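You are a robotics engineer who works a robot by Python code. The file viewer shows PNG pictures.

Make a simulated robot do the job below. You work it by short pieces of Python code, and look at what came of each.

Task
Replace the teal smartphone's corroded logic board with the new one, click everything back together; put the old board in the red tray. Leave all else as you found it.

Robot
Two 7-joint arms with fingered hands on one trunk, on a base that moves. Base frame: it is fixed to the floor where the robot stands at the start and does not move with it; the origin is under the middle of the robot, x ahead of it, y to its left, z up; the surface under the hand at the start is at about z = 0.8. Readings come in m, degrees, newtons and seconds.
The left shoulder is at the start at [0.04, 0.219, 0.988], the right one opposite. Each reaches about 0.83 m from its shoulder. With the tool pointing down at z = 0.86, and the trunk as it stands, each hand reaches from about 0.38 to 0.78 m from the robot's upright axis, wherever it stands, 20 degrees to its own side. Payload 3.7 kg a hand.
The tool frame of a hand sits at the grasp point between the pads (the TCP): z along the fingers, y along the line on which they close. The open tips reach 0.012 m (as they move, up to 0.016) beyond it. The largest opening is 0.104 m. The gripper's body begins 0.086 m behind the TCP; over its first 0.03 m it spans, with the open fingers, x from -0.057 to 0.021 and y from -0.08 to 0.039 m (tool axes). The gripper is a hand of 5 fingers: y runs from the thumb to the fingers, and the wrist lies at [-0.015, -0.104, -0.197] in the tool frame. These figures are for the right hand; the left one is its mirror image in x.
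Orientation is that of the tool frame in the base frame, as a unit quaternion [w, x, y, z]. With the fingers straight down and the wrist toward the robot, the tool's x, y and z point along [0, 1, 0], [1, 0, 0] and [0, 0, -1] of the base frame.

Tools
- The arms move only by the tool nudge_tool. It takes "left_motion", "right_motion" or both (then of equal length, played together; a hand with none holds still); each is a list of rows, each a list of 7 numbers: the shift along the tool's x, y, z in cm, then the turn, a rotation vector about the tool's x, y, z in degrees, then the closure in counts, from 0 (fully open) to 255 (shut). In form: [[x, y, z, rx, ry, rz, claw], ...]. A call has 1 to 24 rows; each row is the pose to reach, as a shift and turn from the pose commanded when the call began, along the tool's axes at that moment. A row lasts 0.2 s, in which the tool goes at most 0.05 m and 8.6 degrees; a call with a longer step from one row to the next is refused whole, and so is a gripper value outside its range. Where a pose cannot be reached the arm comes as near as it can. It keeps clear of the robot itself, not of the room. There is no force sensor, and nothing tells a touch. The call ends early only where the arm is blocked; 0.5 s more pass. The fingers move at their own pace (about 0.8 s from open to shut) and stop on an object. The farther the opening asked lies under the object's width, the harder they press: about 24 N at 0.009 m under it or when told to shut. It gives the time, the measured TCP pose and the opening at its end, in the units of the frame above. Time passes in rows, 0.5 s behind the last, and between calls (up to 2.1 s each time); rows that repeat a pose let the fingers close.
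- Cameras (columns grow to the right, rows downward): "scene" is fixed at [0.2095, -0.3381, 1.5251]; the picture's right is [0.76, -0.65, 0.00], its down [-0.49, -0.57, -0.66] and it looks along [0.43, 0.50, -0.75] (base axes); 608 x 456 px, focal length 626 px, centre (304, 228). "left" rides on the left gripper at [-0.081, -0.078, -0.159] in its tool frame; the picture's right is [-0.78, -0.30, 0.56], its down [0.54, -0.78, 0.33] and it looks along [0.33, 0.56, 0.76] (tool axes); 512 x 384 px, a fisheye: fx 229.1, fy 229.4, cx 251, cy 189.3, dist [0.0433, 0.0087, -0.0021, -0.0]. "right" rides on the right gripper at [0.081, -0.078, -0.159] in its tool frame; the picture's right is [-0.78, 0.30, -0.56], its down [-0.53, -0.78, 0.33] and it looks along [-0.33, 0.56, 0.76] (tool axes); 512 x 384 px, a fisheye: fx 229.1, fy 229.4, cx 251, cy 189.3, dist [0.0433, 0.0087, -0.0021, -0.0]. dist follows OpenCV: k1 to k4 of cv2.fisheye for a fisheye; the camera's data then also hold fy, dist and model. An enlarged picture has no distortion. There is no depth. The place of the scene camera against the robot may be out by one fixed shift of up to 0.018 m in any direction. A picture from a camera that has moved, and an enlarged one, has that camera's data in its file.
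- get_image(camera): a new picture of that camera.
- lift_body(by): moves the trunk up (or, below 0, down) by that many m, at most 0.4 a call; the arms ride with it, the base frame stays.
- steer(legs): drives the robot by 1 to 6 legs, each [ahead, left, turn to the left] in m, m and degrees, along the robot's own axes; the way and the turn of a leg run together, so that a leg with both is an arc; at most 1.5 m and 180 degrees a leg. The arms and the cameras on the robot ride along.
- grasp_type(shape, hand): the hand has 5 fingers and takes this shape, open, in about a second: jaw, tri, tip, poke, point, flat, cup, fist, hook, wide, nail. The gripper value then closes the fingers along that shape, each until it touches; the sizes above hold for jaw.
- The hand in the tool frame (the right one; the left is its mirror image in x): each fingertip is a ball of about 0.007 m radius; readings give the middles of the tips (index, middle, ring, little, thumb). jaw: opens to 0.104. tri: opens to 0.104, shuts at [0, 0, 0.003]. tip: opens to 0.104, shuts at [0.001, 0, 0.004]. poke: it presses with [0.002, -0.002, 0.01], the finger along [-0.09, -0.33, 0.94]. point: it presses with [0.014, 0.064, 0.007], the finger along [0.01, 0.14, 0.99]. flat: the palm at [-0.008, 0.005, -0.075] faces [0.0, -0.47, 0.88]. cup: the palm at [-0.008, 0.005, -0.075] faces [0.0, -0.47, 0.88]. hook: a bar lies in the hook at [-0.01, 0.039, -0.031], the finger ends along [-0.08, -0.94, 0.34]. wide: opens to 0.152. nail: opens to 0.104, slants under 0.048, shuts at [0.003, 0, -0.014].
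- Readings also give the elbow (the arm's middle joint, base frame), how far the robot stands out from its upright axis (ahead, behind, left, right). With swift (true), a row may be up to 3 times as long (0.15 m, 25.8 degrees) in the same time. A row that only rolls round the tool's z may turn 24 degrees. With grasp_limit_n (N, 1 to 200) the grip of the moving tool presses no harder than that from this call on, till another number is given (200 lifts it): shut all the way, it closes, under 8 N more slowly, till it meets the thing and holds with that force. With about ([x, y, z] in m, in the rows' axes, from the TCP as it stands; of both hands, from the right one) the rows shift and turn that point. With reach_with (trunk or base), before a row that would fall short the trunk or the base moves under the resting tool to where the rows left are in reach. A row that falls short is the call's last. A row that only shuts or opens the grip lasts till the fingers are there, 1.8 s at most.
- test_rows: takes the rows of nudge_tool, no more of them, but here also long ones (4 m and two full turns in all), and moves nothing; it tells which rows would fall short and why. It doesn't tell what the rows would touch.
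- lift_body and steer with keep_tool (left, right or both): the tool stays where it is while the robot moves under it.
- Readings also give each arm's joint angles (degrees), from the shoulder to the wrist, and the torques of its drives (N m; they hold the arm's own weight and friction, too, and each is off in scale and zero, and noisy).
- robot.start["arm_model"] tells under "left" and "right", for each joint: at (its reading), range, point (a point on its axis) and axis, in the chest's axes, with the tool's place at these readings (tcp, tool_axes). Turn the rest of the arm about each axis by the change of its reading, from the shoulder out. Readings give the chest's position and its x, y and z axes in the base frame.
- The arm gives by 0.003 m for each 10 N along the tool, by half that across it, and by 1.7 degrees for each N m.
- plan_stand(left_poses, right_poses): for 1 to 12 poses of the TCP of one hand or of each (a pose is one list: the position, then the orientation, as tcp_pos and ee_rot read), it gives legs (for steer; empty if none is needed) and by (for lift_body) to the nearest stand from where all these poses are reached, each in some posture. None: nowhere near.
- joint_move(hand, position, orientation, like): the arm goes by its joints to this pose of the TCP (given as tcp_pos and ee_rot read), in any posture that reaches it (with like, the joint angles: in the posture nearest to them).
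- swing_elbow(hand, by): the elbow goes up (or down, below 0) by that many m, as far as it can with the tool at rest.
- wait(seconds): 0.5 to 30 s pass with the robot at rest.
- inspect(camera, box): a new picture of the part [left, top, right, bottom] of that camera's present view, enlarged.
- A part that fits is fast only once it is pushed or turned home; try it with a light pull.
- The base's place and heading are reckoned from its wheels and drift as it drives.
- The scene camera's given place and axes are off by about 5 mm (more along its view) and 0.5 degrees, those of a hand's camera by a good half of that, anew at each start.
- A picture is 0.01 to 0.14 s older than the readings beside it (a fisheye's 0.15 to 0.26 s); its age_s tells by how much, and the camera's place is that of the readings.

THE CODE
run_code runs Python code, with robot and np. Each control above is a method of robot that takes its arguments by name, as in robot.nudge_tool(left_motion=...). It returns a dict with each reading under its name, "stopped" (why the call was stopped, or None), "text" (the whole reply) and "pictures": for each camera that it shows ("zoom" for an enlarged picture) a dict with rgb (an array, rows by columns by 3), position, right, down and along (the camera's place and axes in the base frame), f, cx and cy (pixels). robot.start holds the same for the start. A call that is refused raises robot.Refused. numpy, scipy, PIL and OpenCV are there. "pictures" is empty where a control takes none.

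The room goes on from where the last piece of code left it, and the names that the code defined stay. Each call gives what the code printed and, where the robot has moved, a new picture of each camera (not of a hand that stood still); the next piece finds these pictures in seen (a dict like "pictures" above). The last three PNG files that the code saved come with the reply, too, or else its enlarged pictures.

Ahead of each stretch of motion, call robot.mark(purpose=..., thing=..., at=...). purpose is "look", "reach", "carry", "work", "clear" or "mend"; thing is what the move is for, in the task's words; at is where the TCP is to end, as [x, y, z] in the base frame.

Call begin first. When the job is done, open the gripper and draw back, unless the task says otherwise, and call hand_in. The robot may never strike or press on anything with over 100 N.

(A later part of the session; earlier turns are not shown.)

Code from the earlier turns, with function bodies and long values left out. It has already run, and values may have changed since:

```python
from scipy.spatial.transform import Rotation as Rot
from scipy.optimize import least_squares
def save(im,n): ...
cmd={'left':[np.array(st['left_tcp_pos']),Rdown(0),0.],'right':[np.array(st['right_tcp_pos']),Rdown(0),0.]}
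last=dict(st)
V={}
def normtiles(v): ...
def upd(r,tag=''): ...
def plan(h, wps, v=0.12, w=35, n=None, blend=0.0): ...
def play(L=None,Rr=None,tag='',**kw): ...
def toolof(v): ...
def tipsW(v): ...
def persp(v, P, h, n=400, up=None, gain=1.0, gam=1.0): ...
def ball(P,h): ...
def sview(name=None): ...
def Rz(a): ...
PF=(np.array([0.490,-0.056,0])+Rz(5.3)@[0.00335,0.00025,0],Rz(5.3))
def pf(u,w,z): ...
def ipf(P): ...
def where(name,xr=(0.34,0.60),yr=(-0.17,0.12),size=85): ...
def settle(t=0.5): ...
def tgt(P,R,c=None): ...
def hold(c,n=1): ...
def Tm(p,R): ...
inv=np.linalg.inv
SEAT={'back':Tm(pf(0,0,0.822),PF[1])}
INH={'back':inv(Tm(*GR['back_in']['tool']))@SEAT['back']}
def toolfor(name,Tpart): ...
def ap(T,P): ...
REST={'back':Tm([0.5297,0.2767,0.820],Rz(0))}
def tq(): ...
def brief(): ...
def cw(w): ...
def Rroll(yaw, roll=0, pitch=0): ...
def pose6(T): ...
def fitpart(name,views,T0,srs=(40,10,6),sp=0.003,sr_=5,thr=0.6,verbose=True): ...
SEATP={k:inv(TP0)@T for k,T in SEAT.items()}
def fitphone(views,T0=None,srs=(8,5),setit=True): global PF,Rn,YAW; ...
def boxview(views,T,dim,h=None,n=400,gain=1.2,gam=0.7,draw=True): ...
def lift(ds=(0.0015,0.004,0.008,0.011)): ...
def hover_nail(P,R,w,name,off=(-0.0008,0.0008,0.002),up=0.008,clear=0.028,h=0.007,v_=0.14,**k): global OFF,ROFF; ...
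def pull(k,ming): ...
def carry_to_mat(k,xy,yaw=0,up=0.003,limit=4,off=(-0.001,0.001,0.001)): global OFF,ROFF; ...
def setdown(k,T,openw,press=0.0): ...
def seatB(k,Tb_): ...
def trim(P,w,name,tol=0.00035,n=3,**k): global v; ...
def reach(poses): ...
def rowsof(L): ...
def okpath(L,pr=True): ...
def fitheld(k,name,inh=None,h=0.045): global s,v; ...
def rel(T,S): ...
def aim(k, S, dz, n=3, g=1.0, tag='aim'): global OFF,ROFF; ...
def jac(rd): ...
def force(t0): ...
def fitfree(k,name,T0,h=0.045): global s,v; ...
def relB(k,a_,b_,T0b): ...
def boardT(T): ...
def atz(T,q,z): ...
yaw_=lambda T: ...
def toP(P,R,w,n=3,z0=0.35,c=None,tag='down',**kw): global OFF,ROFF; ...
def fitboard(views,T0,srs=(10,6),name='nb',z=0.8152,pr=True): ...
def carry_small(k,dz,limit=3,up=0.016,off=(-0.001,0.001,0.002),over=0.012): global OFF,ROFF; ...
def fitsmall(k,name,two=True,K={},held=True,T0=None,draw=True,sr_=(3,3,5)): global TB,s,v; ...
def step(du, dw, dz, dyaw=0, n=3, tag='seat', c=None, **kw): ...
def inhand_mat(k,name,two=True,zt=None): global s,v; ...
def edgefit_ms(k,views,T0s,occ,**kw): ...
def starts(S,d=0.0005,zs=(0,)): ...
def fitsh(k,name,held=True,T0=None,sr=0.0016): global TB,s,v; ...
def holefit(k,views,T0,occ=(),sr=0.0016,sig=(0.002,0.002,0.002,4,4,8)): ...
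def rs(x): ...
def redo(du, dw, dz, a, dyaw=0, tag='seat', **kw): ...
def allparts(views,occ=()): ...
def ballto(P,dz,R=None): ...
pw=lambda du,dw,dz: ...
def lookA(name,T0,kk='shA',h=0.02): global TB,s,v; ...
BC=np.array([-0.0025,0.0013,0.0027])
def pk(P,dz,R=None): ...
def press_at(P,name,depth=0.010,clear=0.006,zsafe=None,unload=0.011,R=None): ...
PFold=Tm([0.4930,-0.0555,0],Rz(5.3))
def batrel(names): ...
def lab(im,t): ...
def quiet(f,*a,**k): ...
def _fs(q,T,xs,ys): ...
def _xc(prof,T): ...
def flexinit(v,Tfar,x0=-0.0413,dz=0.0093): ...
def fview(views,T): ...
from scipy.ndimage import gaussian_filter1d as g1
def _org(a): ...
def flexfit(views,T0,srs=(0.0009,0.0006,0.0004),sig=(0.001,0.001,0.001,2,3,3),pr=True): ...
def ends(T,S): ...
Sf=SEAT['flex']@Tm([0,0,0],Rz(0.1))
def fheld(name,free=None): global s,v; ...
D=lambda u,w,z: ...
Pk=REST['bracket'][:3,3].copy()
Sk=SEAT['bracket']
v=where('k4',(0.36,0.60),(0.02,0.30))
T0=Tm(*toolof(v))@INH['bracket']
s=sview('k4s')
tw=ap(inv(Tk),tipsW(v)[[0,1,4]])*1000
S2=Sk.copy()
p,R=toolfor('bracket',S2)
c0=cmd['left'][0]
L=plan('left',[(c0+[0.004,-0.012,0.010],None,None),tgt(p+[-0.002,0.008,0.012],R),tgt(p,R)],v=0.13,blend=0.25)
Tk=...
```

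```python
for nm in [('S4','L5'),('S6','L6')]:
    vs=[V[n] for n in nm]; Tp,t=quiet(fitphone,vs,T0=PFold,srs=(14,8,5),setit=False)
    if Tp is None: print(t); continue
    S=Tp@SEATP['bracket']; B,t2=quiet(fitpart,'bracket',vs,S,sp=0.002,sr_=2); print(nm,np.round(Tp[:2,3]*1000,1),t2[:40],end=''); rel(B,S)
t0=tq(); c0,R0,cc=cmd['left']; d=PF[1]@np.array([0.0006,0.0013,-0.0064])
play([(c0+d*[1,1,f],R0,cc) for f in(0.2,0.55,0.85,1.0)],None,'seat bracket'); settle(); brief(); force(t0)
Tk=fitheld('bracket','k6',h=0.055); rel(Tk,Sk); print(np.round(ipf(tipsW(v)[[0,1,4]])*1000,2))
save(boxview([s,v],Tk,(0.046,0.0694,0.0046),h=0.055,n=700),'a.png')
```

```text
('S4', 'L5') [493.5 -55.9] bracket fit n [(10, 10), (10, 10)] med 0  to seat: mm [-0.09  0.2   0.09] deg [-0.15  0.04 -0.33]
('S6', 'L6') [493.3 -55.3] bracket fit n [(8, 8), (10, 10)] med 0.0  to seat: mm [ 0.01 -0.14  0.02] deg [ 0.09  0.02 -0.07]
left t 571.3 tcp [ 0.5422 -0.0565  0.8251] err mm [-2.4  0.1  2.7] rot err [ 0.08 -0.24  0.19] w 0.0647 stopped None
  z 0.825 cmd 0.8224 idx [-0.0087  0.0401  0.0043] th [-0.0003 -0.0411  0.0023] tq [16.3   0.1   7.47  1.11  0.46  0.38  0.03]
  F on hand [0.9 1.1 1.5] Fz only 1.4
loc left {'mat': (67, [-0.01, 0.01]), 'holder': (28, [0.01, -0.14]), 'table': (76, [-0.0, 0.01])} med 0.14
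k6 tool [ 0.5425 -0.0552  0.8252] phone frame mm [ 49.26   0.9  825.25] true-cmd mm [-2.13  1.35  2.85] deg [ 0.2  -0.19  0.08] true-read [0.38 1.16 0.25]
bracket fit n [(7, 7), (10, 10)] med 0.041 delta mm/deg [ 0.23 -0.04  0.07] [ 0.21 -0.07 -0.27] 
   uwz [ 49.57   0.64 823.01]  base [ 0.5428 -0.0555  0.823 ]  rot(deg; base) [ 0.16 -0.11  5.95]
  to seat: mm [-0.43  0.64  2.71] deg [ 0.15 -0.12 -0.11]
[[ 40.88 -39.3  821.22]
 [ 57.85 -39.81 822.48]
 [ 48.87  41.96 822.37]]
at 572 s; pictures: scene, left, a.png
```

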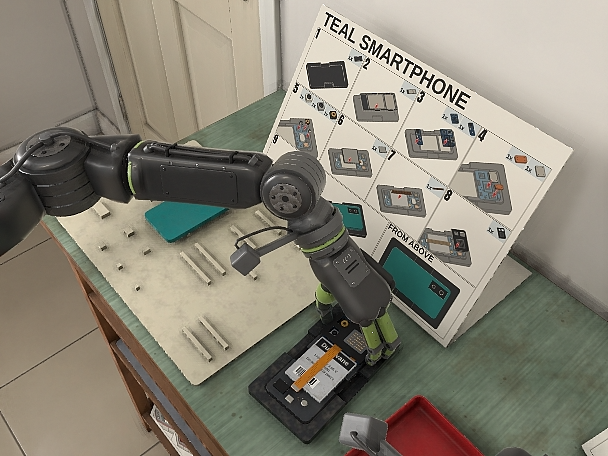

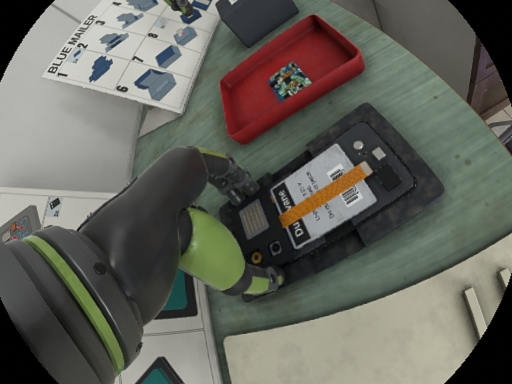

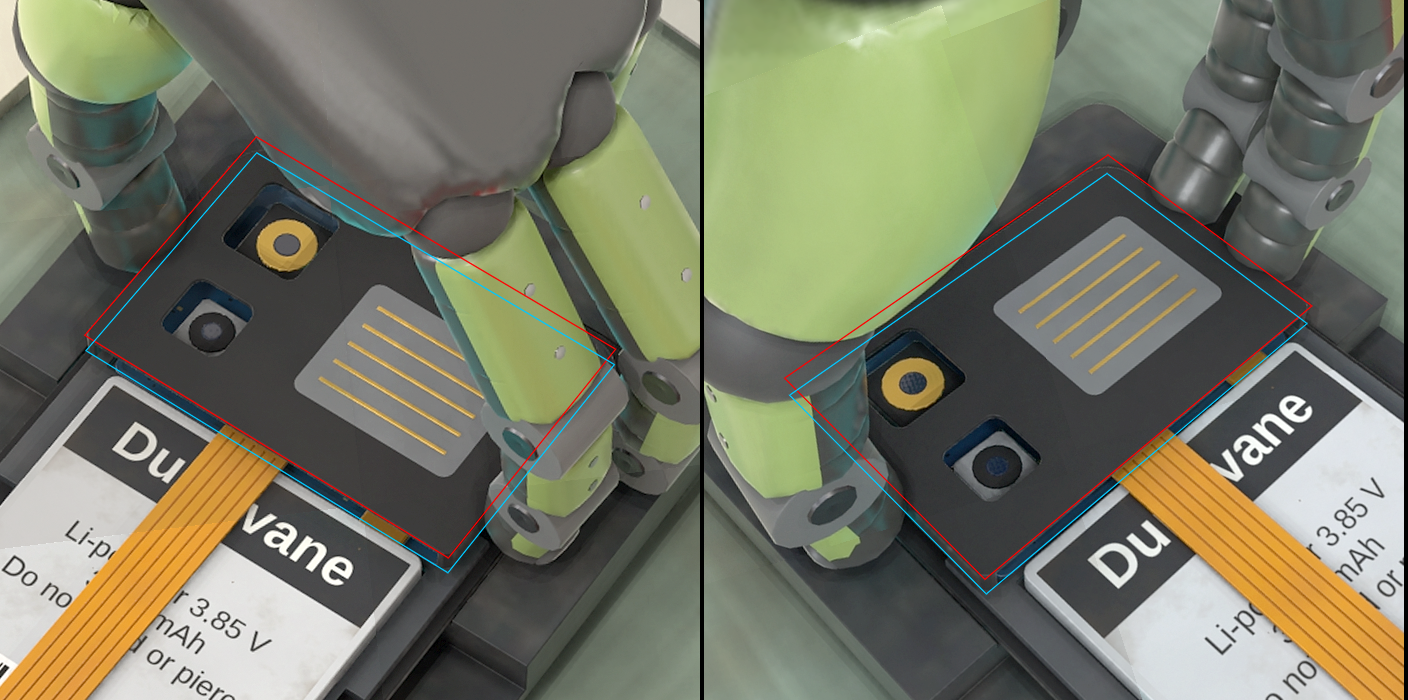

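```python
c0,R0,cc=cmd['left']; d=PF[1]@np.array([0.0005,-0.0007,-0.0014])
play([(c0+d*[1,1,f],R0,cc) for f in(0.3,1.0,1.0)],None,'seat bracket',grasp_limit_n=2.5); settle(); brief(); force(t0)
Tk=fitheld('bracket','k7',h=0.055); rel(Tk,Sk); print(np.round(ipf(tipsW(v)[[0,1,4]])*1000,2))
save(boxview([s,v],Tk,(0.046,0.0694,0.0046),h=0.055,n=700),'a.png')
```

```text
left t 572.8 tcp [ 0.5438 -0.0549  0.8237] err mm [-1.4  2.3  2.7] rot err [ 0.31 -0.11  0.07] w 0.0647 stopped None
  z 0.8236 cmd 0.821 idx [-0.0081  0.0401  0.004 ] th [-0.0015 -0.0419  0.0025] tq [15.84  0.17  7.46  0.94  0.24  0.69 -0.14]
  F on hand [-0.4  1.9  2.5] Fz only 2.0
loc left {'mat': (68, [-0.02, 0.03]), 'holder': (28, [0.03, -0.13]), 'table': (76, [-0.0, 0.01])} med 0.144
k7 tool [ 0.5434 -0.0561  0.8249] phone frame mm [ 50.11  -0.09 824.94] true-cmd mm [-1.75  1.1   3.95] deg [ 0.32 -0.12  0.12] true-read [-0.37 -1.03  1.34]
bracket fit n [(7, 7), (10, 10)] med 0.057 delta mm/deg [-0.32  0.58  0.24] [-0.35 -1.2   0.63] 
   uwz [ 50.1    0.23 822.94]  base [ 0.5434 -0.0558  0.8229]  rot(deg; base) [ 0.01 -1.26  6.61]
  to seat: mm [0.1  0.23 2.64] deg [-0.06 -1.25  0.55]
[[ 42.34 -40.27 821.15]
 [ 59.53 -40.78 821.7 ]
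 [ 48.48  41.77 821.91]]
at 573 s; pictures: scene, a.png
```

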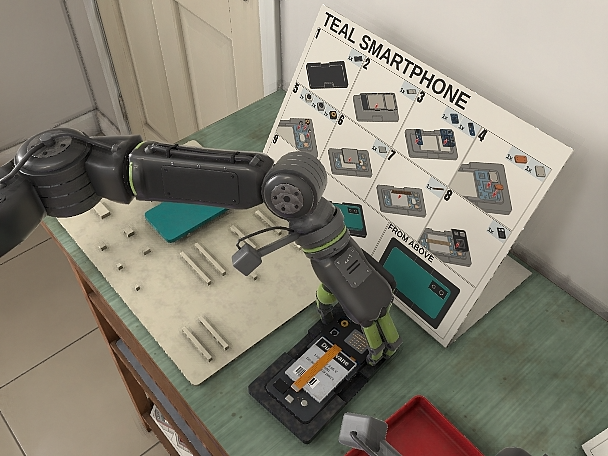

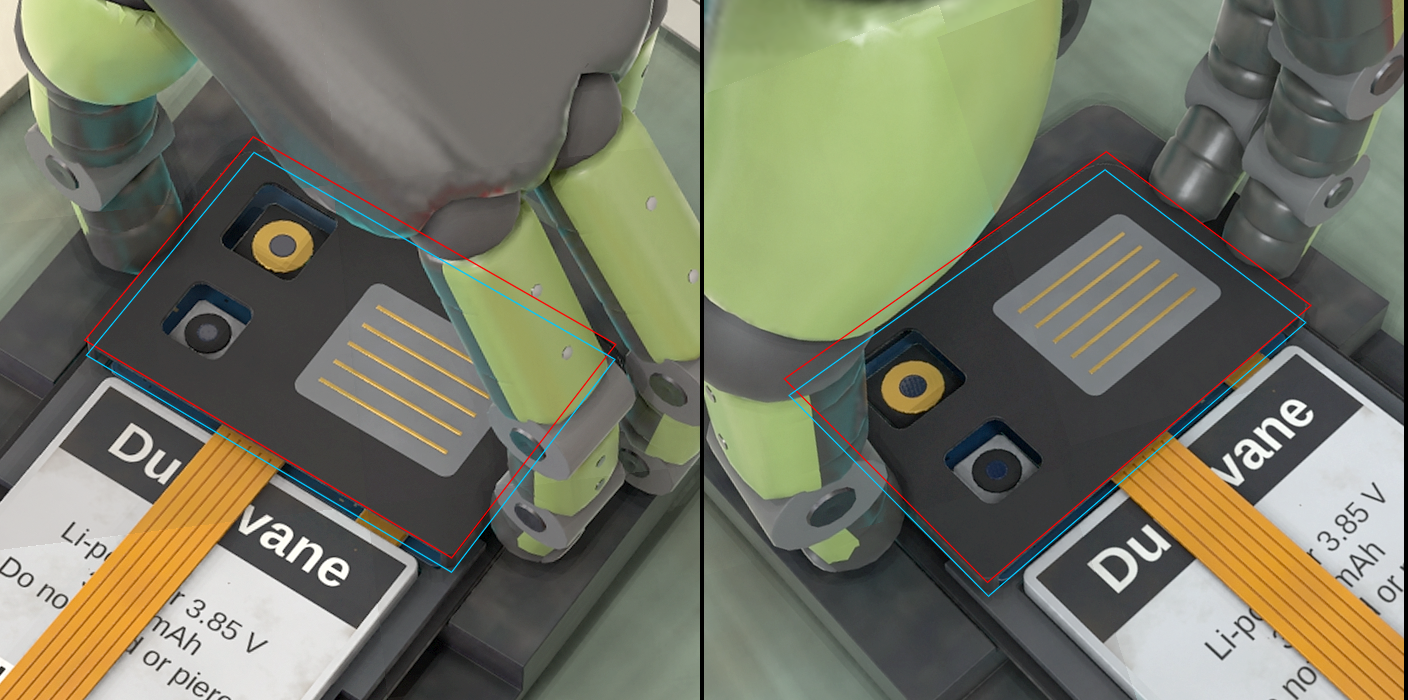

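```python
c0,R0,_=cmd['left']; cc=cw(0.077)
robot.mark(purpose='clear',thing='board cover',at=[float(x) for x in c0+[0,0,0.022]])
play([(c0+[0,0,0.0008],R0,cc),(c0+[0,0,0.003],R0,cc),(c0+[0,0,0.010],R0,cc),(c0+[0,0,0.018],R0,cc),(c0+[0,0,0.022],R0,cc)],None,'release bracket'); settle()
Tk=fitfree('bracket','k8',Sk,h=0.055); rel(Tk,Sk)
save(boxview([s,v],Tk,(0.046,0.0694,0.0046),h=0.055,n=700),'a.png')
```

```text
left t 575.3 tcp [ 0.5438 -0.057   0.8443] err mm [-1.4  0.2  1.3] rot err [ 0.19 -0.11  0.19] w 0.0751 stopped None
loc left {'mat': (74, [-0.01, 0.01]), 'holder': (31, [0.03, -0.12]), 'table': (77, [0.02, 0.02])} med 0.141
k8 tool [ 0.5433 -0.0561  0.8445] phone frame mm [ 49.95  -0.06 844.52] true-cmd mm [-1.92  1.11  1.53] deg [ 0.11 -0.18  0.09] true-read [-0.64  0.88  0.22]
bracket fit n [(9, 9), (10, 10)] med 0.047 delta mm/deg [ 0.2  -0.31  1.05] [-0.09 -0.03 -0.23] 
   uwz [ 50.2   -0.31 821.35]  base [ 0.5435 -0.0563  0.8213]  rot(deg; base) [-0.09 -0.04  5.83]
  to seat: mm [ 0.2  -0.31  1.05] deg [-0.09 -0.03 -0.23]
at 576 s; pictures: scene, left, a.png
```

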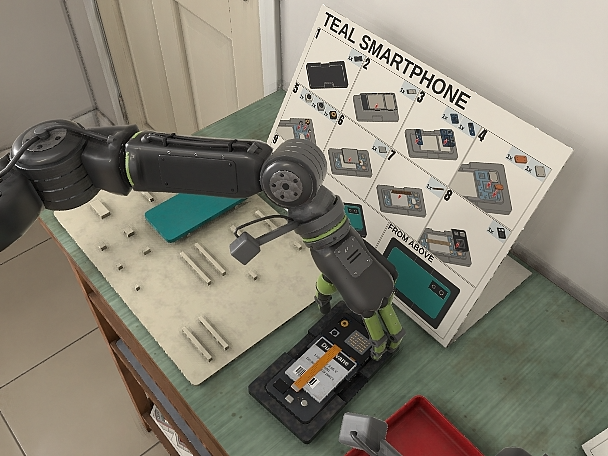

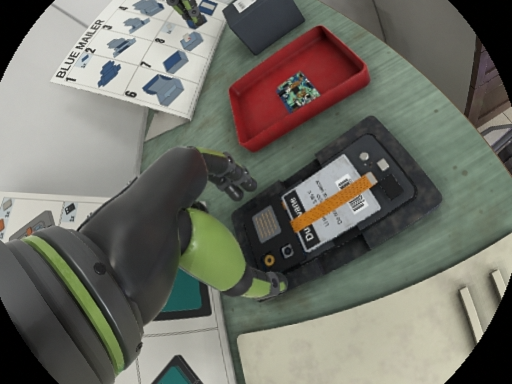

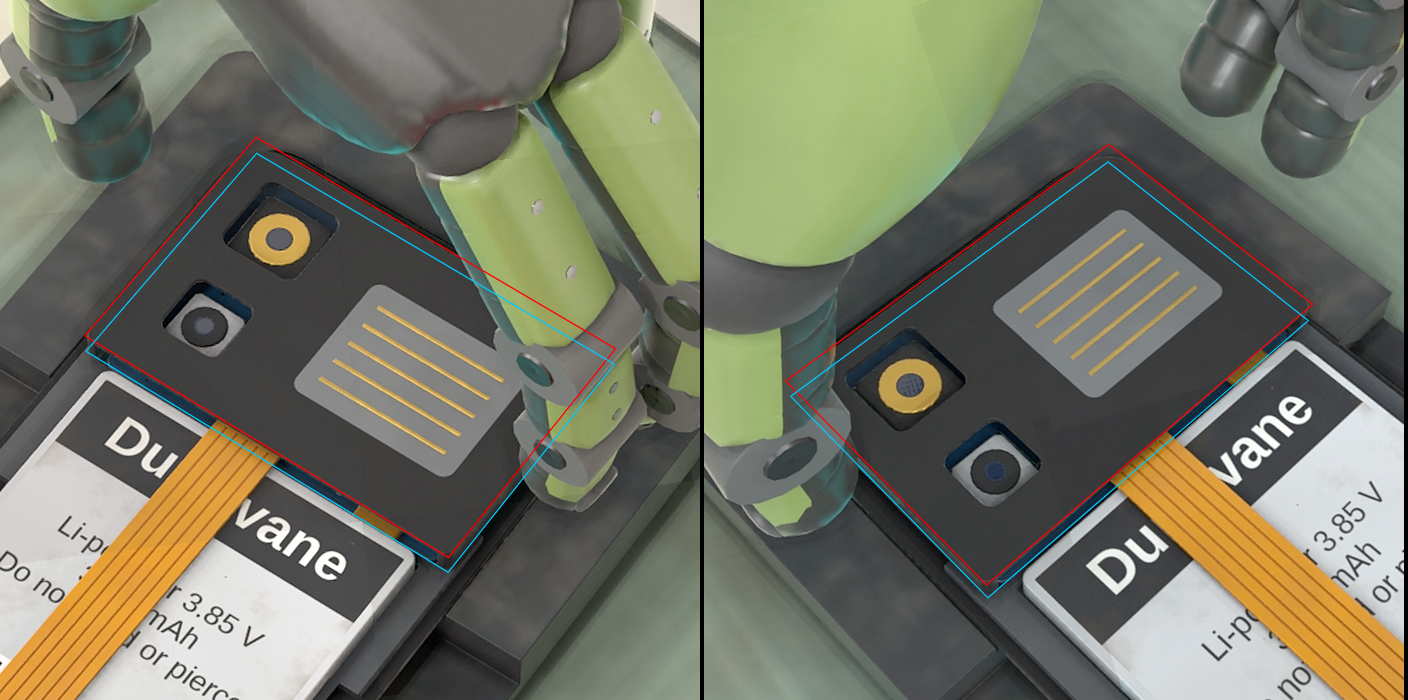

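```python
P=Tk[:3,3].copy()
robot.mark(purpose='work',thing='board cover: press it home',at=[float(x) for x in pk(P,0)[0]])
r=robot.grasp_type(shape='poke',hand='left'); upd(r,'poke'); cmd['left'][2]=0
OFF=np.array([-0.0014,0.0012,0.0018]); ROFF=np.array([0.2,0.0,-0.1])
L=plan('left',[pk(P,0.010),pk(P,0.002)],v=0.08,w=30,blend=0.1)
L+=[pk(P,-z) for z in(0.001,0.005,0.009,0.012,0.012)]
if okpath(L):
    t0=tq(); play(L,None,'press bracket'); force(t0)
    Tk=fitfree('bracket','k9',Sk,h=0.055); rel(Tk,Sk)
    p,R=toolof(v); print('ball rel',np.round(ap(inv(Tk),p+R@BC)*1000,2))
    save(boxview([s,v],Tk,(0.046,0.0694,0.0046),h=0.055,n=700),'a.png')
```

```text
10 every row is in reach left fingertips at the last pose, as now bent (base frame): [[0.545, -0.059, 0.815], [0.554, -0.036, 0.857],
left t 579.5 tcp [ 0.5465 -0.0554  0.8279] err mm [-0.7 -0.3 11.1] rot err [-0.56 -0.17 -0.06] w 0.0 stopped None
  F on hand [ 1.9  0.2 14.5] Fz only 14.8
loc left {'mat': (39, [-0.02, 0.06]), 'holder': (31, [0.04, -0.18]), 'table': (85, [0.0, 0.03])} med 0.155
k9 tool [ 0.5462 -0.0546  0.8289] phone frame mm [ 53.08   1.19 828.88] true-cmd mm [-0.92  0.54 12.07] deg [-0.41 -0.21 -0.21] true-read [-0.26  0.85  0.98]
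bracket fit n [(6, 7), (5, 5)] med 0.043 delta mm/deg [ 0.05 -0.12 -0.12] [-0.05  0.13 -0.18] 
   uwz [ 50.05  -0.12 820.18]  base [ 0.5434 -0.0562  0.8202]  rot(deg; base) [-0.05  0.13  5.88]
  to seat: mm [ 0.05 -0.12 -0.12] deg [-0.05  0.13 -0.18]
ball rel [ 0.55 -0.93  6.65]
at 580 s; pictures: scene, left, a.png
```

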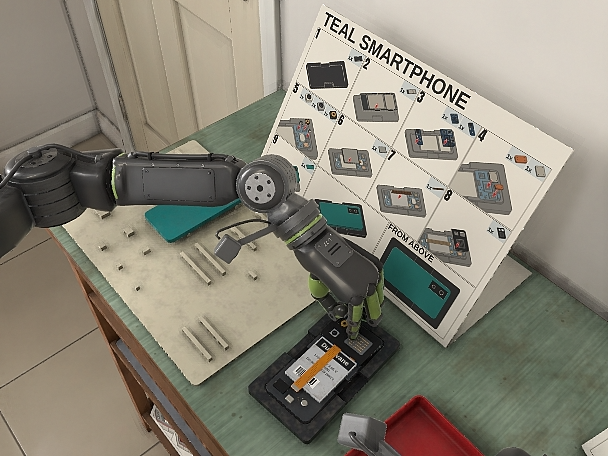

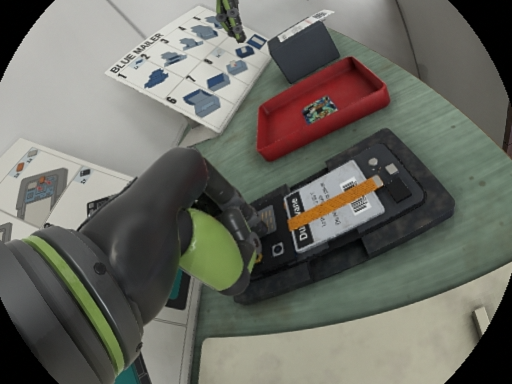

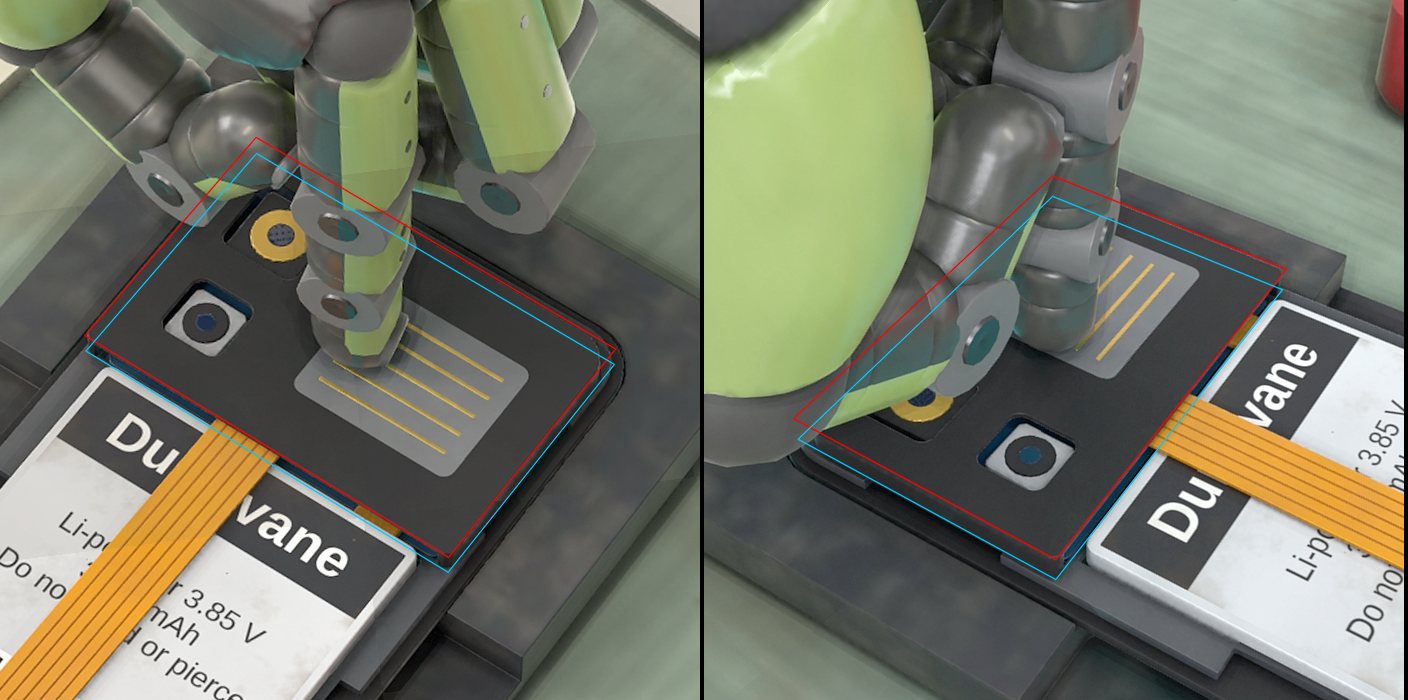

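```python
Pc=REST['back'][:3,3].copy(); Rb=Rroll(-90,-1,0)
robot.mark(purpose='reach',thing='back cover',at=[float(x) for x in Pc+[0,0,0.0005]])
OFF=np.array([-0.0008,0.0006,0.0026]); ROFF=np.array([0.1,0.0,0.0])
c0,R0,_=cmd['left']; L0=[(c0+[0,0,0.006],R0,0),(c0+[0,0,0.013],R0,0)]
cm=cmd['left']; cmd['left']=list(L0[-1])
L=L0+plan('left',[(c0+[0,0.005,0.035],None,None),tgt(Pc+[0,0,0.024],Rb,0)],v=0.19,blend=0.2); cmd['left']=cm
if okpath(L):
    play(L,None,'to back cover')
    r=robot.grasp_type(shape='tri',hand='left'); upd(r,'tri'); cmd['left'][2]=0
    settle()
    v=where('c1',(0.40,0.64),(0.10,0.36))
    s=sview('c1s'); s.cover(ball(Pc,0.09),70); s.cover(ball(pf(0.05,0,0.817),0.045),35); s.cover(ball(pf(-0.02,0,0.817),0.06),50); normtiles(s)
    Tk=fitpart('bracket',[s],Sk,sp=0.001,sr_=0.5); rel(atz(Tk,s,0.8203),Sk)
    for nm in('k8s','k9s'): T_,t=quiet(fitpart,'bracket',[V[nm]],Sk,sp=0.001,sr_=0.5); print(nm,end=''); rel(atz(T_,V[nm],0.8203),Sk)
    Tf=flexfit([s],Sf@Tm([0,0,0],Rz(-0.8)),sig=(0.001,0.001,0.0001,0.3,0.1,2)); rel(Tf,Sf)
    fitphone([s],setit=False)
    save(boxview([s,v],REST['back'],(0.156,0.074,0.0075),h=0.1,n=750),'a.png')
    save(persp(s,pf(0.0,0,0.817),0.085,900,gain=1.3,gam=0.8)['rgb'],'b.png')
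```

```text
14 every row is in reach left fingertips at the last pose, as now bent (base frame): [[0.528, 0.277, 0.84], [0.539, 0.282, 0.89], [0.
left t 583.4 tcp [0.529  0.2762 0.8429] err mm [-1.5 -0.1  0.9] rot err [0.07 0.23 0.23] w 0.0 stopped None
loc left {'mat': (120, [-0.01, 0.01]), 'holder': (9, [0.15, -0.55]), 'table': (38, [0.02, 0.01])} med 0.15
c1 tool [0.5287 0.275  0.8436] phone frame mm [ 70.39 330.73 843.55] true-cmd mm [-1.85 -1.32  1.55] deg [0.15 0.2  0.06] true-read [-0.35 -1.02  0.65]
bracket fit n [(10, 10)] med 0.011 delta mm/deg [ 0.02 -0.1   0.02] [ 0.08  0.07 -0.13] 
   uwz [ 50.02  -0.1  820.32]  base [ 0.5433 -0.0562  0.8203]  rot(deg; base) [0.08 0.07 5.93]
  to seat: mm [ 0.04 -0.09  0.  ] deg [ 0.    0.   -0.13]
k8s  to seat: mm [0.69 0.07 0.  ] deg [ 0.    0.   -0.15]
k9s  to seat: mm [-0.08 -0.14 -0.  ] deg [ 0.    0.   -0.06]
flex [(0, 'y near/far', 90, 95, 'x', 10, 0, 'out', 0)] med 0.011 
   uwz [-10.13   3.72 819.1 ]  base [ 0.4831 -0.0587  0.8191]  rot(deg; base) [0.02 0.   5.26]
  to seat: mm [-0.03 -0.08  0.  ] deg [ 0.02 -0.   -0.9 ]
phone moved mm [0.05 0.02] deg 0.03 per view [(21, [0.01, -0.02])] med 0.17
at 585 s; pictures: scene, left, a.png, b.png
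```

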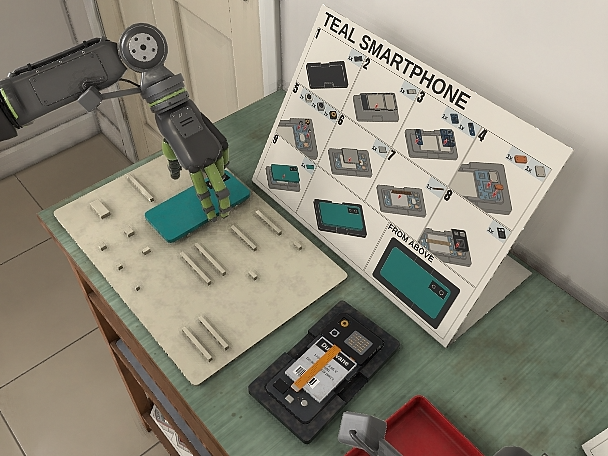

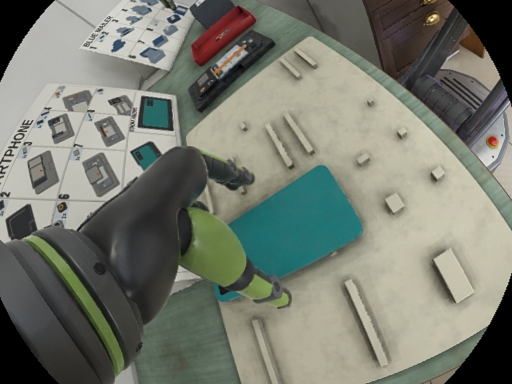

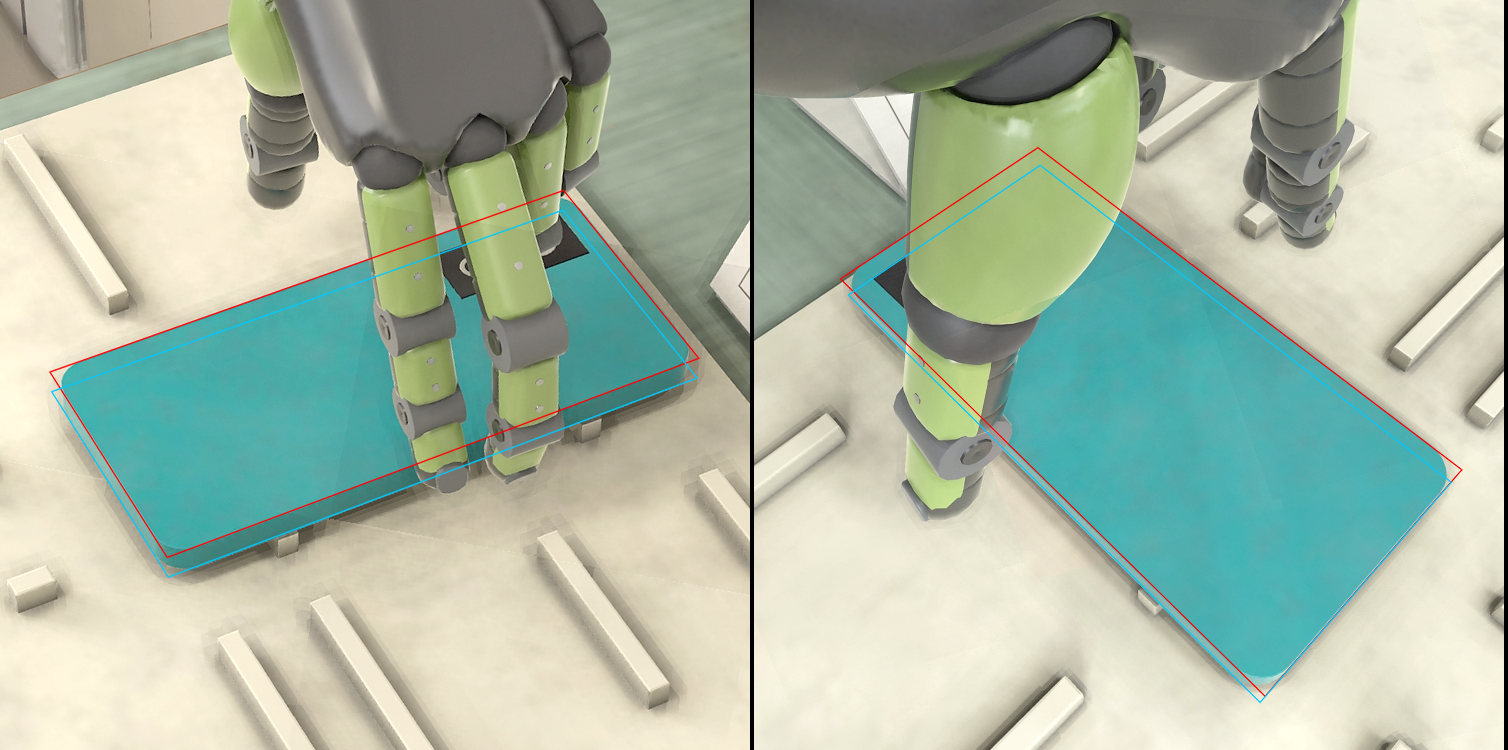

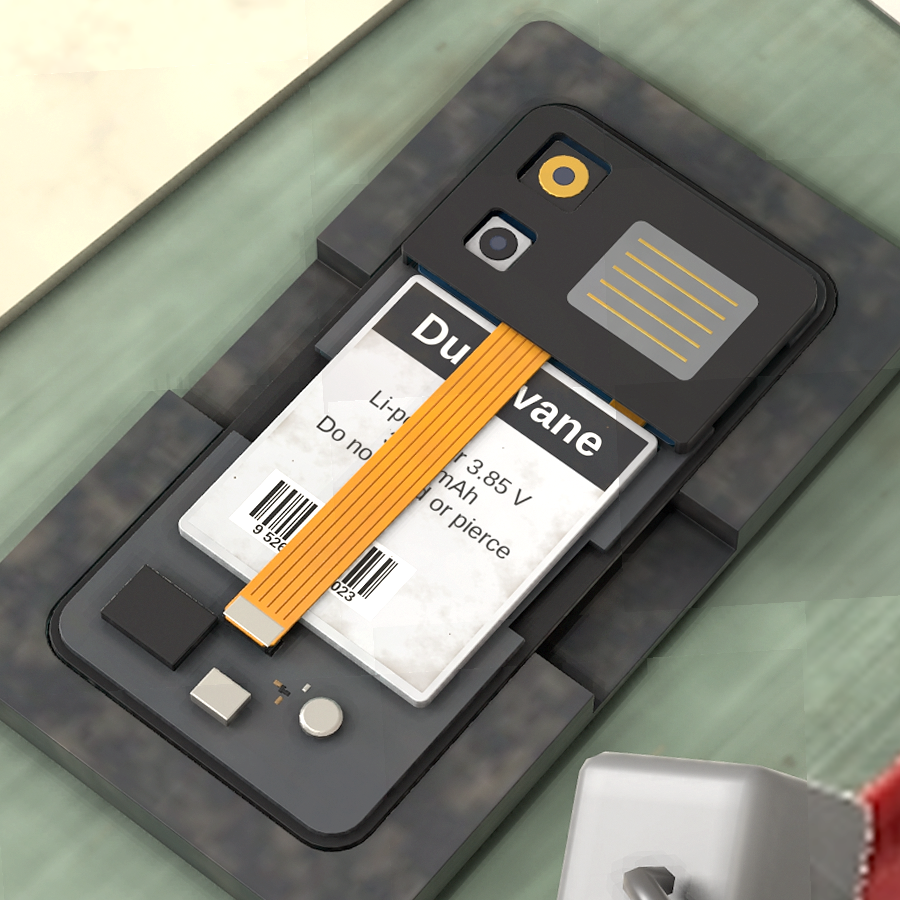

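```python
BD=dict(a=0.156,b=0.074,r=0.009,h=0.0075)
def outl(a,b,r,ds=0.004):
    P=[];N=[]
    for sx,sy,a0 in((1,1,0),(-1,1,90),(-1,-1,180),(1,-1,270)):
        c=np.array([sx*(a/2-r),sy*(b/2-r)])
        for t in np.radians(a0+np.array([22.5,45,67.5])): n=np.array([np.cos(t),np.sin(t)]); P.append(c+r*n); N.append(n)
    for x in np.arange(-a/2+r+0.001,a/2-r,ds):
        for sg in(1,-1): P.append([x,sg*b/2]); N.append([0,sg])
    for y in np.arange(-b/2+r+0.001,b/2-r,ds*0.6):
        for sg in(1,-1): P.append([sg*a/2,y]); N.append([sg,0])
    return np.array(P,float),np.array(N,float)
def teal(a): a=a.astype(float); return (np.minimum(a[...,1],a[...,2])-a[...,0])
def backobs(views,T,sr,bd):
    P2,N2=outl(bd['a'],bd['b'],bd['r']); C=[]; ts=np.arange(-sr-0.001,sr+0.001,0.00005)
    for k,q in enumerate(views):
        o=ap(inv(T),q.p)
        for p,n in zip(P2,N2):
            face=(o[:2]-p)@n>0; z=-bd['h'] if face else 0.0; tg=np.array([-n[1],n[0]])
            G=p[None,None]+ts[:,None,None]*n+np.array([-0.0004,0,0.0004])[None,:,None]*tg; G=np.concatenate([G,np.full(G.shape[:2]+(1,),z)],-1)
            a=q.sample(ap(T,G.reshape(-1,3)).reshape(G.shape)).astype(float).mean(1); f=g1(teal(a),1.5); rel_=teal(a)/(a.max(-1)+5)
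            g=np.gradient(f); j=20+int(np.argmin(g[20:-20]))
            if j in(20,len(ts)-21) or rel_[j-16:j-8].min()<0.42 or rel_[j+9:j+18].max()>0.25: continue
            hi,lo=f[j-12:j-7].mean(),f[j+8:j+13].mean(); seg=np.clip((f[j-8:j+9]-lo)/(hi-lo),0,1); t=ts[j-8]+(seg.sum()-0.5)*0.00005
            C.append((k,np.array([*p,z]),n,q.p,ap(T,np.array([*(p+t*n),z]))-q.p,face))
    return C
def backfit(views,T0,srs=(0.003,0.0012,0.0006),sig=(0.003,0.003,0.003,2,2,3),bd=None,pr=True,free=False):
    bd=dict(bd or BD); sig=np.array(list(sig[:3])+list(np.radians(sig[3:]))+([0.0005]*3 if free else [])); mk=lambda x:T0@Tm(x[:3],Rot.from_rotvec(x[3:6]).as_matrix()); x=np.zeros(len(sig)); T=T0
    for sr in srs:
        C=backobs(views,T,sr,bd)
        if len(C)<8: print('backfit few',len(C)); return T
        vi,Ps,Ns,O,Dd,fc=[np.array([c[i] for c in C]) for i in range(6)]; w=np.ones(len(C))
        def rs(x):
            Ti=inv(mk(x)); o=ap(Ti,O); d=Dd@Ti[:3,:3].T; z=Ps[:,2]-(x[8]*fc if free else 0); e=o[:,:2]+d[:,:2]*((z-o[:,2])/d[:,2])[:,None]-Ps[:,:2]
            return (e*Ns).sum(1)-((abs(Ns[:,0])*x[6]+abs(Ns[:,1])*x[7])/2 if free else 0)
        for sc in(0.002,0.0008,0.0004,0.0002):
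            x=least_squares(lambda x:np.concatenate([rs(x)*np.sqrt(w)/0.00015,x/sig]),x,x_scale=1e-3).x; r=abs(rs(x)); w=1/(1+(r/sc)**2)**2
        T=mk(x)
    if pr:
        ok=r<0.00025; side=lambda k:[int(((vi==k)&ok&(Ns@np.array(n)>0.99)).sum()) for n in((1,0),(-1,0),(0,1),(0,-1))]
        print('back',[(k,side(k),'out',int(((vi==k)&~ok).sum())) for k in range(len(views))],'med',round(np.median(r)*1000,3),np.round(x[6:]*1000,2),'\n  ',pose6(T))
    return T
Tc=backfit([s,v],REST['back'],free=True)
Tc=backfit([V['b0s'],V['b3']],REST['back'],free=True)
Po=Tm([0.49335,-0.05532,0],Rz(5.33)); Sco=Po@SEATP['back']
for nm in(('scene0','L1'),('S1','L1'),('S1','L2'),('S2','L3'),('S1','R1','L1')):
    T_=backfit([V[n] for n in nm],Sco,free=True); print(nm,end=''); rel(T_,Sco)
```

```text
back [(0, [21, 0, 22, 22], 'out', 5), (1, [0, 23, 11, 28], 'out', 2)] med 0.028 [-0.21 -0.93  0.19] 
   uwz [ 71.7  331.86 821.22]  base [0.5298 0.2762 0.8212]  rot(deg; base) [1.16 0.04 0.13]
back [(0, [16, 0, 30, 33], 'out', 0), (1, [22, 22, 35, 35], 'out', 1)] med 0.019 [ 0.1   0.58 -0.05] 
   uwz [ 71.96 332.53 820.45]  base [0.53   0.2769 0.8205]  rot(deg; base) [-0.04 -0.02  0.06]
back [(0, [23, 6, 28, 0], 'out', 0), (1, [2, 15, 20, 21], 'out', 0)] med 0.015 [0.12 0.52 0.14] 
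   uwz [  0.52   5.95 821.45]  base [ 0.4935 -0.0554  0.8215]  rot(deg; base) [-0.06  0.02  5.46]
('scene0', 'L1')  to seat: mm [ 0.12 -0.06 -0.55] deg [-0.06  0.03  0.13]
back [(0, [23, 22, 35, 34], 'out', 0), (1, [2, 15, 21, 24], 'out', 0)] med 0.018 [0.09 0.53 0.11] 
   uwz [  0.51   5.95 821.47]  base [ 0.4935 -0.0554  0.8215]  rot(deg; base) [-0.02  0.03  5.46]
('S1', 'L1')  to seat: mm [ 0.11 -0.06 -0.53] deg [-0.02  0.03  0.13]
back [(0, [23, 22, 35, 34], 'out', 0), (1, [0, 15, 18, 30], 'out', 0)] med 0.015 [0.01 0.54 0.02] 
   uwz [  0.44   5.9  821.56]  base [ 0.4934 -0.0554  0.8216]  rot(deg; base) [ 0.   -0.05  5.42]
('S1', 'L2')  to seat: mm [ 0.04 -0.1  -0.44] deg [ 0.   -0.05  0.09]
back [(0, [0, 0, 13, 12], 'out', 0), (1, [4, 18, 12, 28], 'out', 0)] med 0.016 [0.04 0.53 0.11] 
   uwz [  0.48   5.92 821.48]  base [ 0.4934 -0.0554  0.8215]  rot(deg; base) [-0.07 -0.05  5.44]
('S2', 'L3')  to seat: mm [ 0.08 -0.08 -0.52] deg [-0.07 -0.05  0.11]
back [(0, [23, 22, 35, 34], 'out', 0), (1, [3, 17, 16, 33], 'out', 0), (2, [2, 15, 21, 24], 'out', 0)] med 0.021 [0.08 0.5  0.2 ] 
   uwz [  0.51   5.95 821.53]  base [ 0.4935 -0.0554  0.8215]  rot(deg; base) [-0.02  0.04  5.46]
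('S1', 'R1', 'L1')  to seat: mm [ 0.11 -0.05 -0.47] deg [-0.02  0.04  0.13]
at 585 s; pictures: none, as the robot has not moved
```

```python
BD=dict(a=0.15608,b=0.07453,r=0.009,h=0.0076)
SEATP['back']=Tm([0.0001,-0.00007,0.8215],Rz(0.12)); SEAT['back']=Tm(*PF)@SEATP['back']; Sc=SEAT['back']
REST['back']=Tm([0.5300,0.2769,0.8205],Rz(0.06)); Pc=REST['back'][:3,3].copy()
Tc=backfit([s,v],REST['back']); print(np.round(ap(inv(Tc),tipsW(v)[[0,1,4]])*1000,2))
Tc2=backfit([s],REST['back'],sig=(0.003,0.003,0.0001,0.05,0.05,3))
OFF=np.array([-0.0014,-0.0002,0.0026]); ROFF=np.array([0.15,0.2,0.06]); cc=cw(0.083); Rb=Rroll(-89.94,-1,0)
L=[tgt(Pc+[-0.0003,0.0,z],Rb,cc) for z in (0.022,0.018,0.012,0.006,0.002,0.0007)]
play(L,None,'down'); settle(); print(last['left_fingertips'])
v=where('c2',(0.40,0.64),(0.10,0.36))
s=sview('c2s'); s.cover(ball(Pc,0.09),70); normtiles(s)
Tc=backfit([s,v],REST['back']); tw=ap(inv(Tc),tipsW(v)[[0,1,4]])*1000; print(np.round(tw,2))
save(boxview([s,v],Tc,(0.156,0.0745,0.0076),h=0.1,n=750),'a.png')
```

```text
back [(0, [24, 0, 23, 25], 'out', 0), (1, [6, 24, 0, 27], 'out', 0)] med 0.031 [] 
   uwz [ 71.96 332.6  820.46]  base [0.53   0.277  0.8205]  rot(deg; base) [-0.16 -0.02  0.08]
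[[-10.09 -55.93  19.96]
 [  7.6  -60.54  19.06]
 [ -1.66  56.19  20.28]]
back [(0, [24, 0, 23, 25], 'out', 0)] med 0.036 [] 
   uwz [ 72.02 332.59 820.46]  base [0.5301 0.277  0.8205]  rot(deg; base) [-0.08 -0.03  0.07]
left t 586.6 tcp [0.5314 0.2792 0.8201] err mm [0.3 2.1 1.5] rot err [-0.11  0.09  0.23] w 0.0855 stopped None
[[-0.0087, 0.0489, 0.0056], [0.0085, 0.0481, 0.0043], [0.0243, -0.0073, -0.0547], [0.0381, -0.0078, -0.0624], [0.0001, -0.0499, 0.0031]]
loc left {'mat': (120, [-0.0, -0.01]), 'holder': (11, [0.17, -0.75]), 'table': (46, [0.02, -0.01])} med 0.167
c2 tool [0.5307 0.277  0.8209] phone frame mm [ 72.64 332.51 820.85] true-cmd mm [-0.4  -0.12  2.25] deg [-0.1   0.08  0.06] true-read [-0.7  -2.12  0.55]
back [(0, [20, 0, 21, 23], 'out', 0), (1, [6, 24, 0, 27], 'out', 0)] med 0.03 [] 
   uwz [ 71.93 332.57 820.48]  base [0.53   0.277  0.8205]  rot(deg; base) [-0.07  0.03  0.07]
[[ -8.   -48.99  -4.24]
 [  9.2  -48.17  -2.91]
 [  0.83  49.84  -3.76]]
at 587 s; pictures: scene, left, a.png
```

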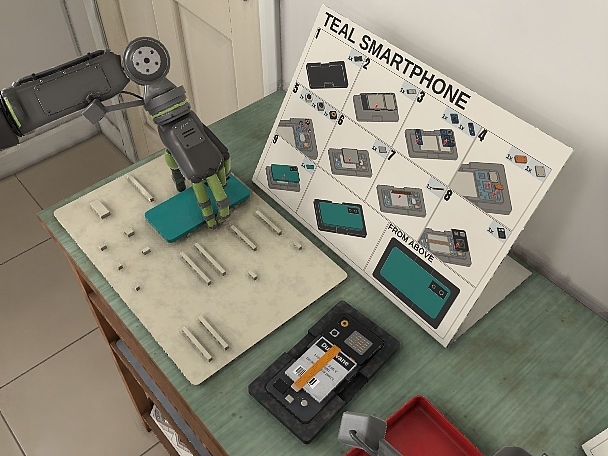

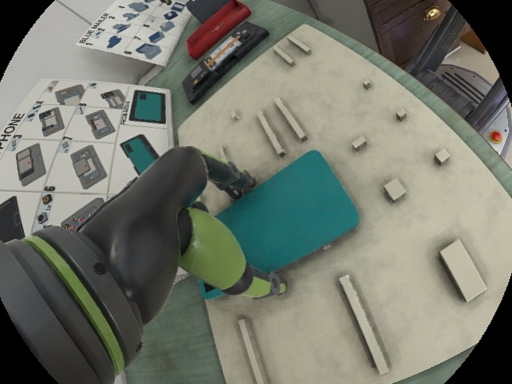

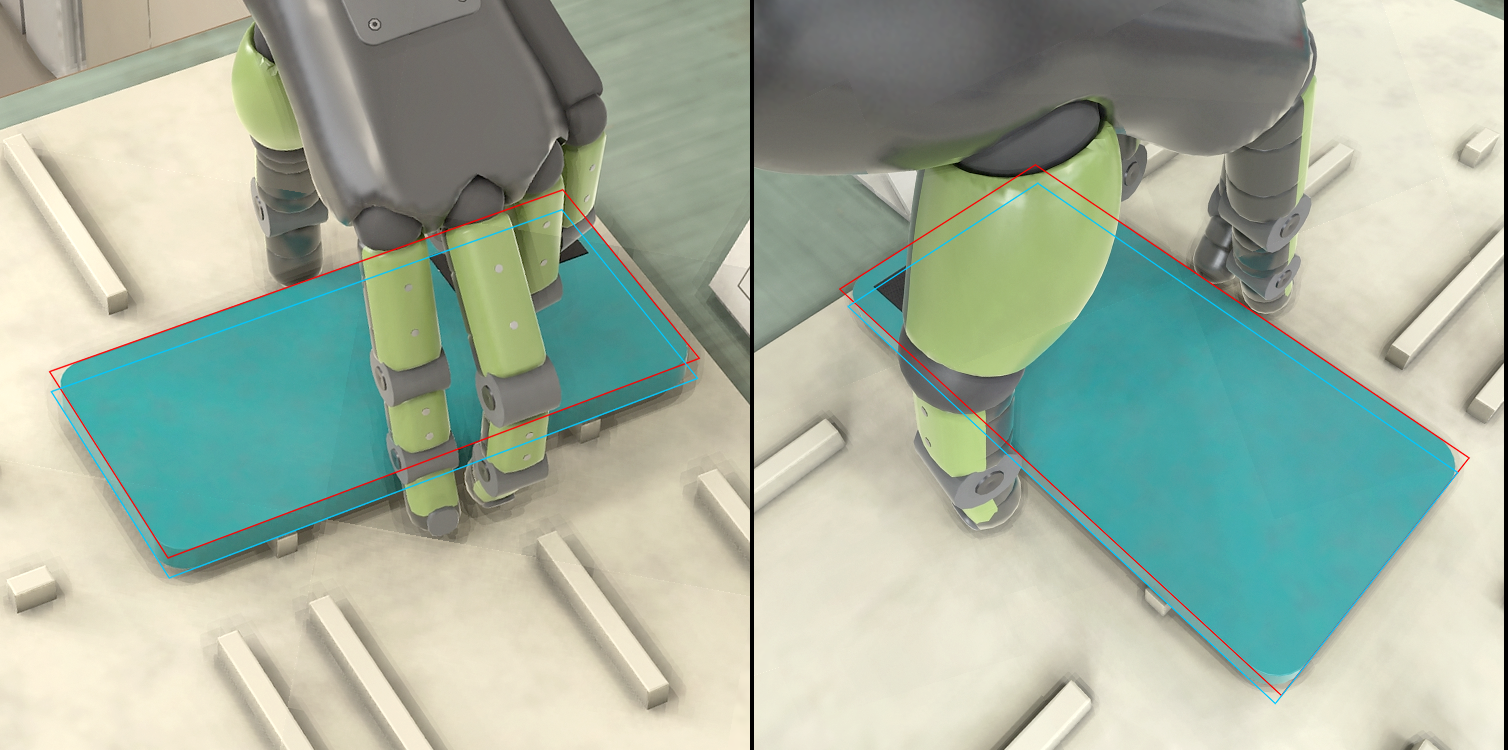

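```python
def cheld(name,free=None,xr=(0.38,0.61),yr=(-0.15,0.08)):
    global v,s
    v=where(name,xr,yr); T0=Tm(*toolof(v))@INH['back'] if free is None else free
    s=sview(name+'s'); s.cover(ball(T0[:3,3],0.09),60); normtiles(s)
    T=backfit([s,v],T0)
    if free is None: INH['back']=inv(Tm(*toolof(v)))@T
    return T
INH['back']=inv(Tm(*toolof(v)))@Tc
play(hold(255),None,'grip back',grasp_limit_n=10); print(last['left_fingertips'],last['left_gripper_width'])
robot.mark(purpose='carry',thing='back cover',at=[float(x) for x in toolfor('back',Sc)[0]])
if last['left_gripper_width']>0.067:
    lift((0.0015,0.004,0.008,0.013)); settle(); print(last['left_fingertips'],last['left_gripper_width'])
    Tc=cheld('c3',xr=(0.40,0.64),yr=(0.10,0.36)); print(np.round(ap(inv(Tc),tipsW(v)[[0,1,4]])*1000,2))
save(boxview([s,v],Tc,(0.156,0.0745,0.0076),h=0.1,n=750),'a.png')
```

```text
left t 588.4 tcp [0.5314 0.2792 0.8202] err mm [0.3 2.1 1.6] rot err [-0.11  0.09  0.23] w 0.0784 stopped None
[[-0.0081, 0.0472, 0.0062], [0.0089, 0.0444, 0.0036], [0.0253, -0.0064, -0.0597], [0.0358, -0.008, -0.0663], [-0.0012, -0.0407, 0.0028]] 0.0784
left t 589.7 tcp [0.5301 0.278  0.8324] err mm [-1.   0.9  0.8] rot err [-0.11  0.09  0.23] w 0.0778 stopped None
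[[-0.0081, 0.0472, 0.0062], [0.0089, 0.0444, 0.0036], [0.0253, -0.0054, -0.0647], [0.0366, -0.0051, -0.0714], [-0.0012, -0.0407, 0.0028]] 0.0778
loc left {'mat': (118, [0.0, 0.02]), 'holder': (10, [0.07, -0.56]), 'table': (46, [0.02, 0.0])} med 0.146
c3 tool [0.5294 0.2768 0.8324] phone frame mm [ 71.3  332.48 832.44] true-cmd mm [-1.72 -0.29  0.84] deg [-0.1   0.01  0.06] true-read [-0.62 -1.29  0.04]
back [(0, [24, 0, 20, 24], 'out', 0), (1, [6, 24, 0, 24], 'out', 0)] med 0.028 [] 
   uwz [ 70.1  330.65 832.03]  base [0.5284 0.2749 0.832 ]  rot(deg; base) [-0.22 -0.55  1.32]
[[ -8.12 -45.19  -4.89]
 [  8.96 -42.72  -2.45]
 [  0.72  42.58  -3.11]]
at 590 s; pictures: scene, left, a.png
```

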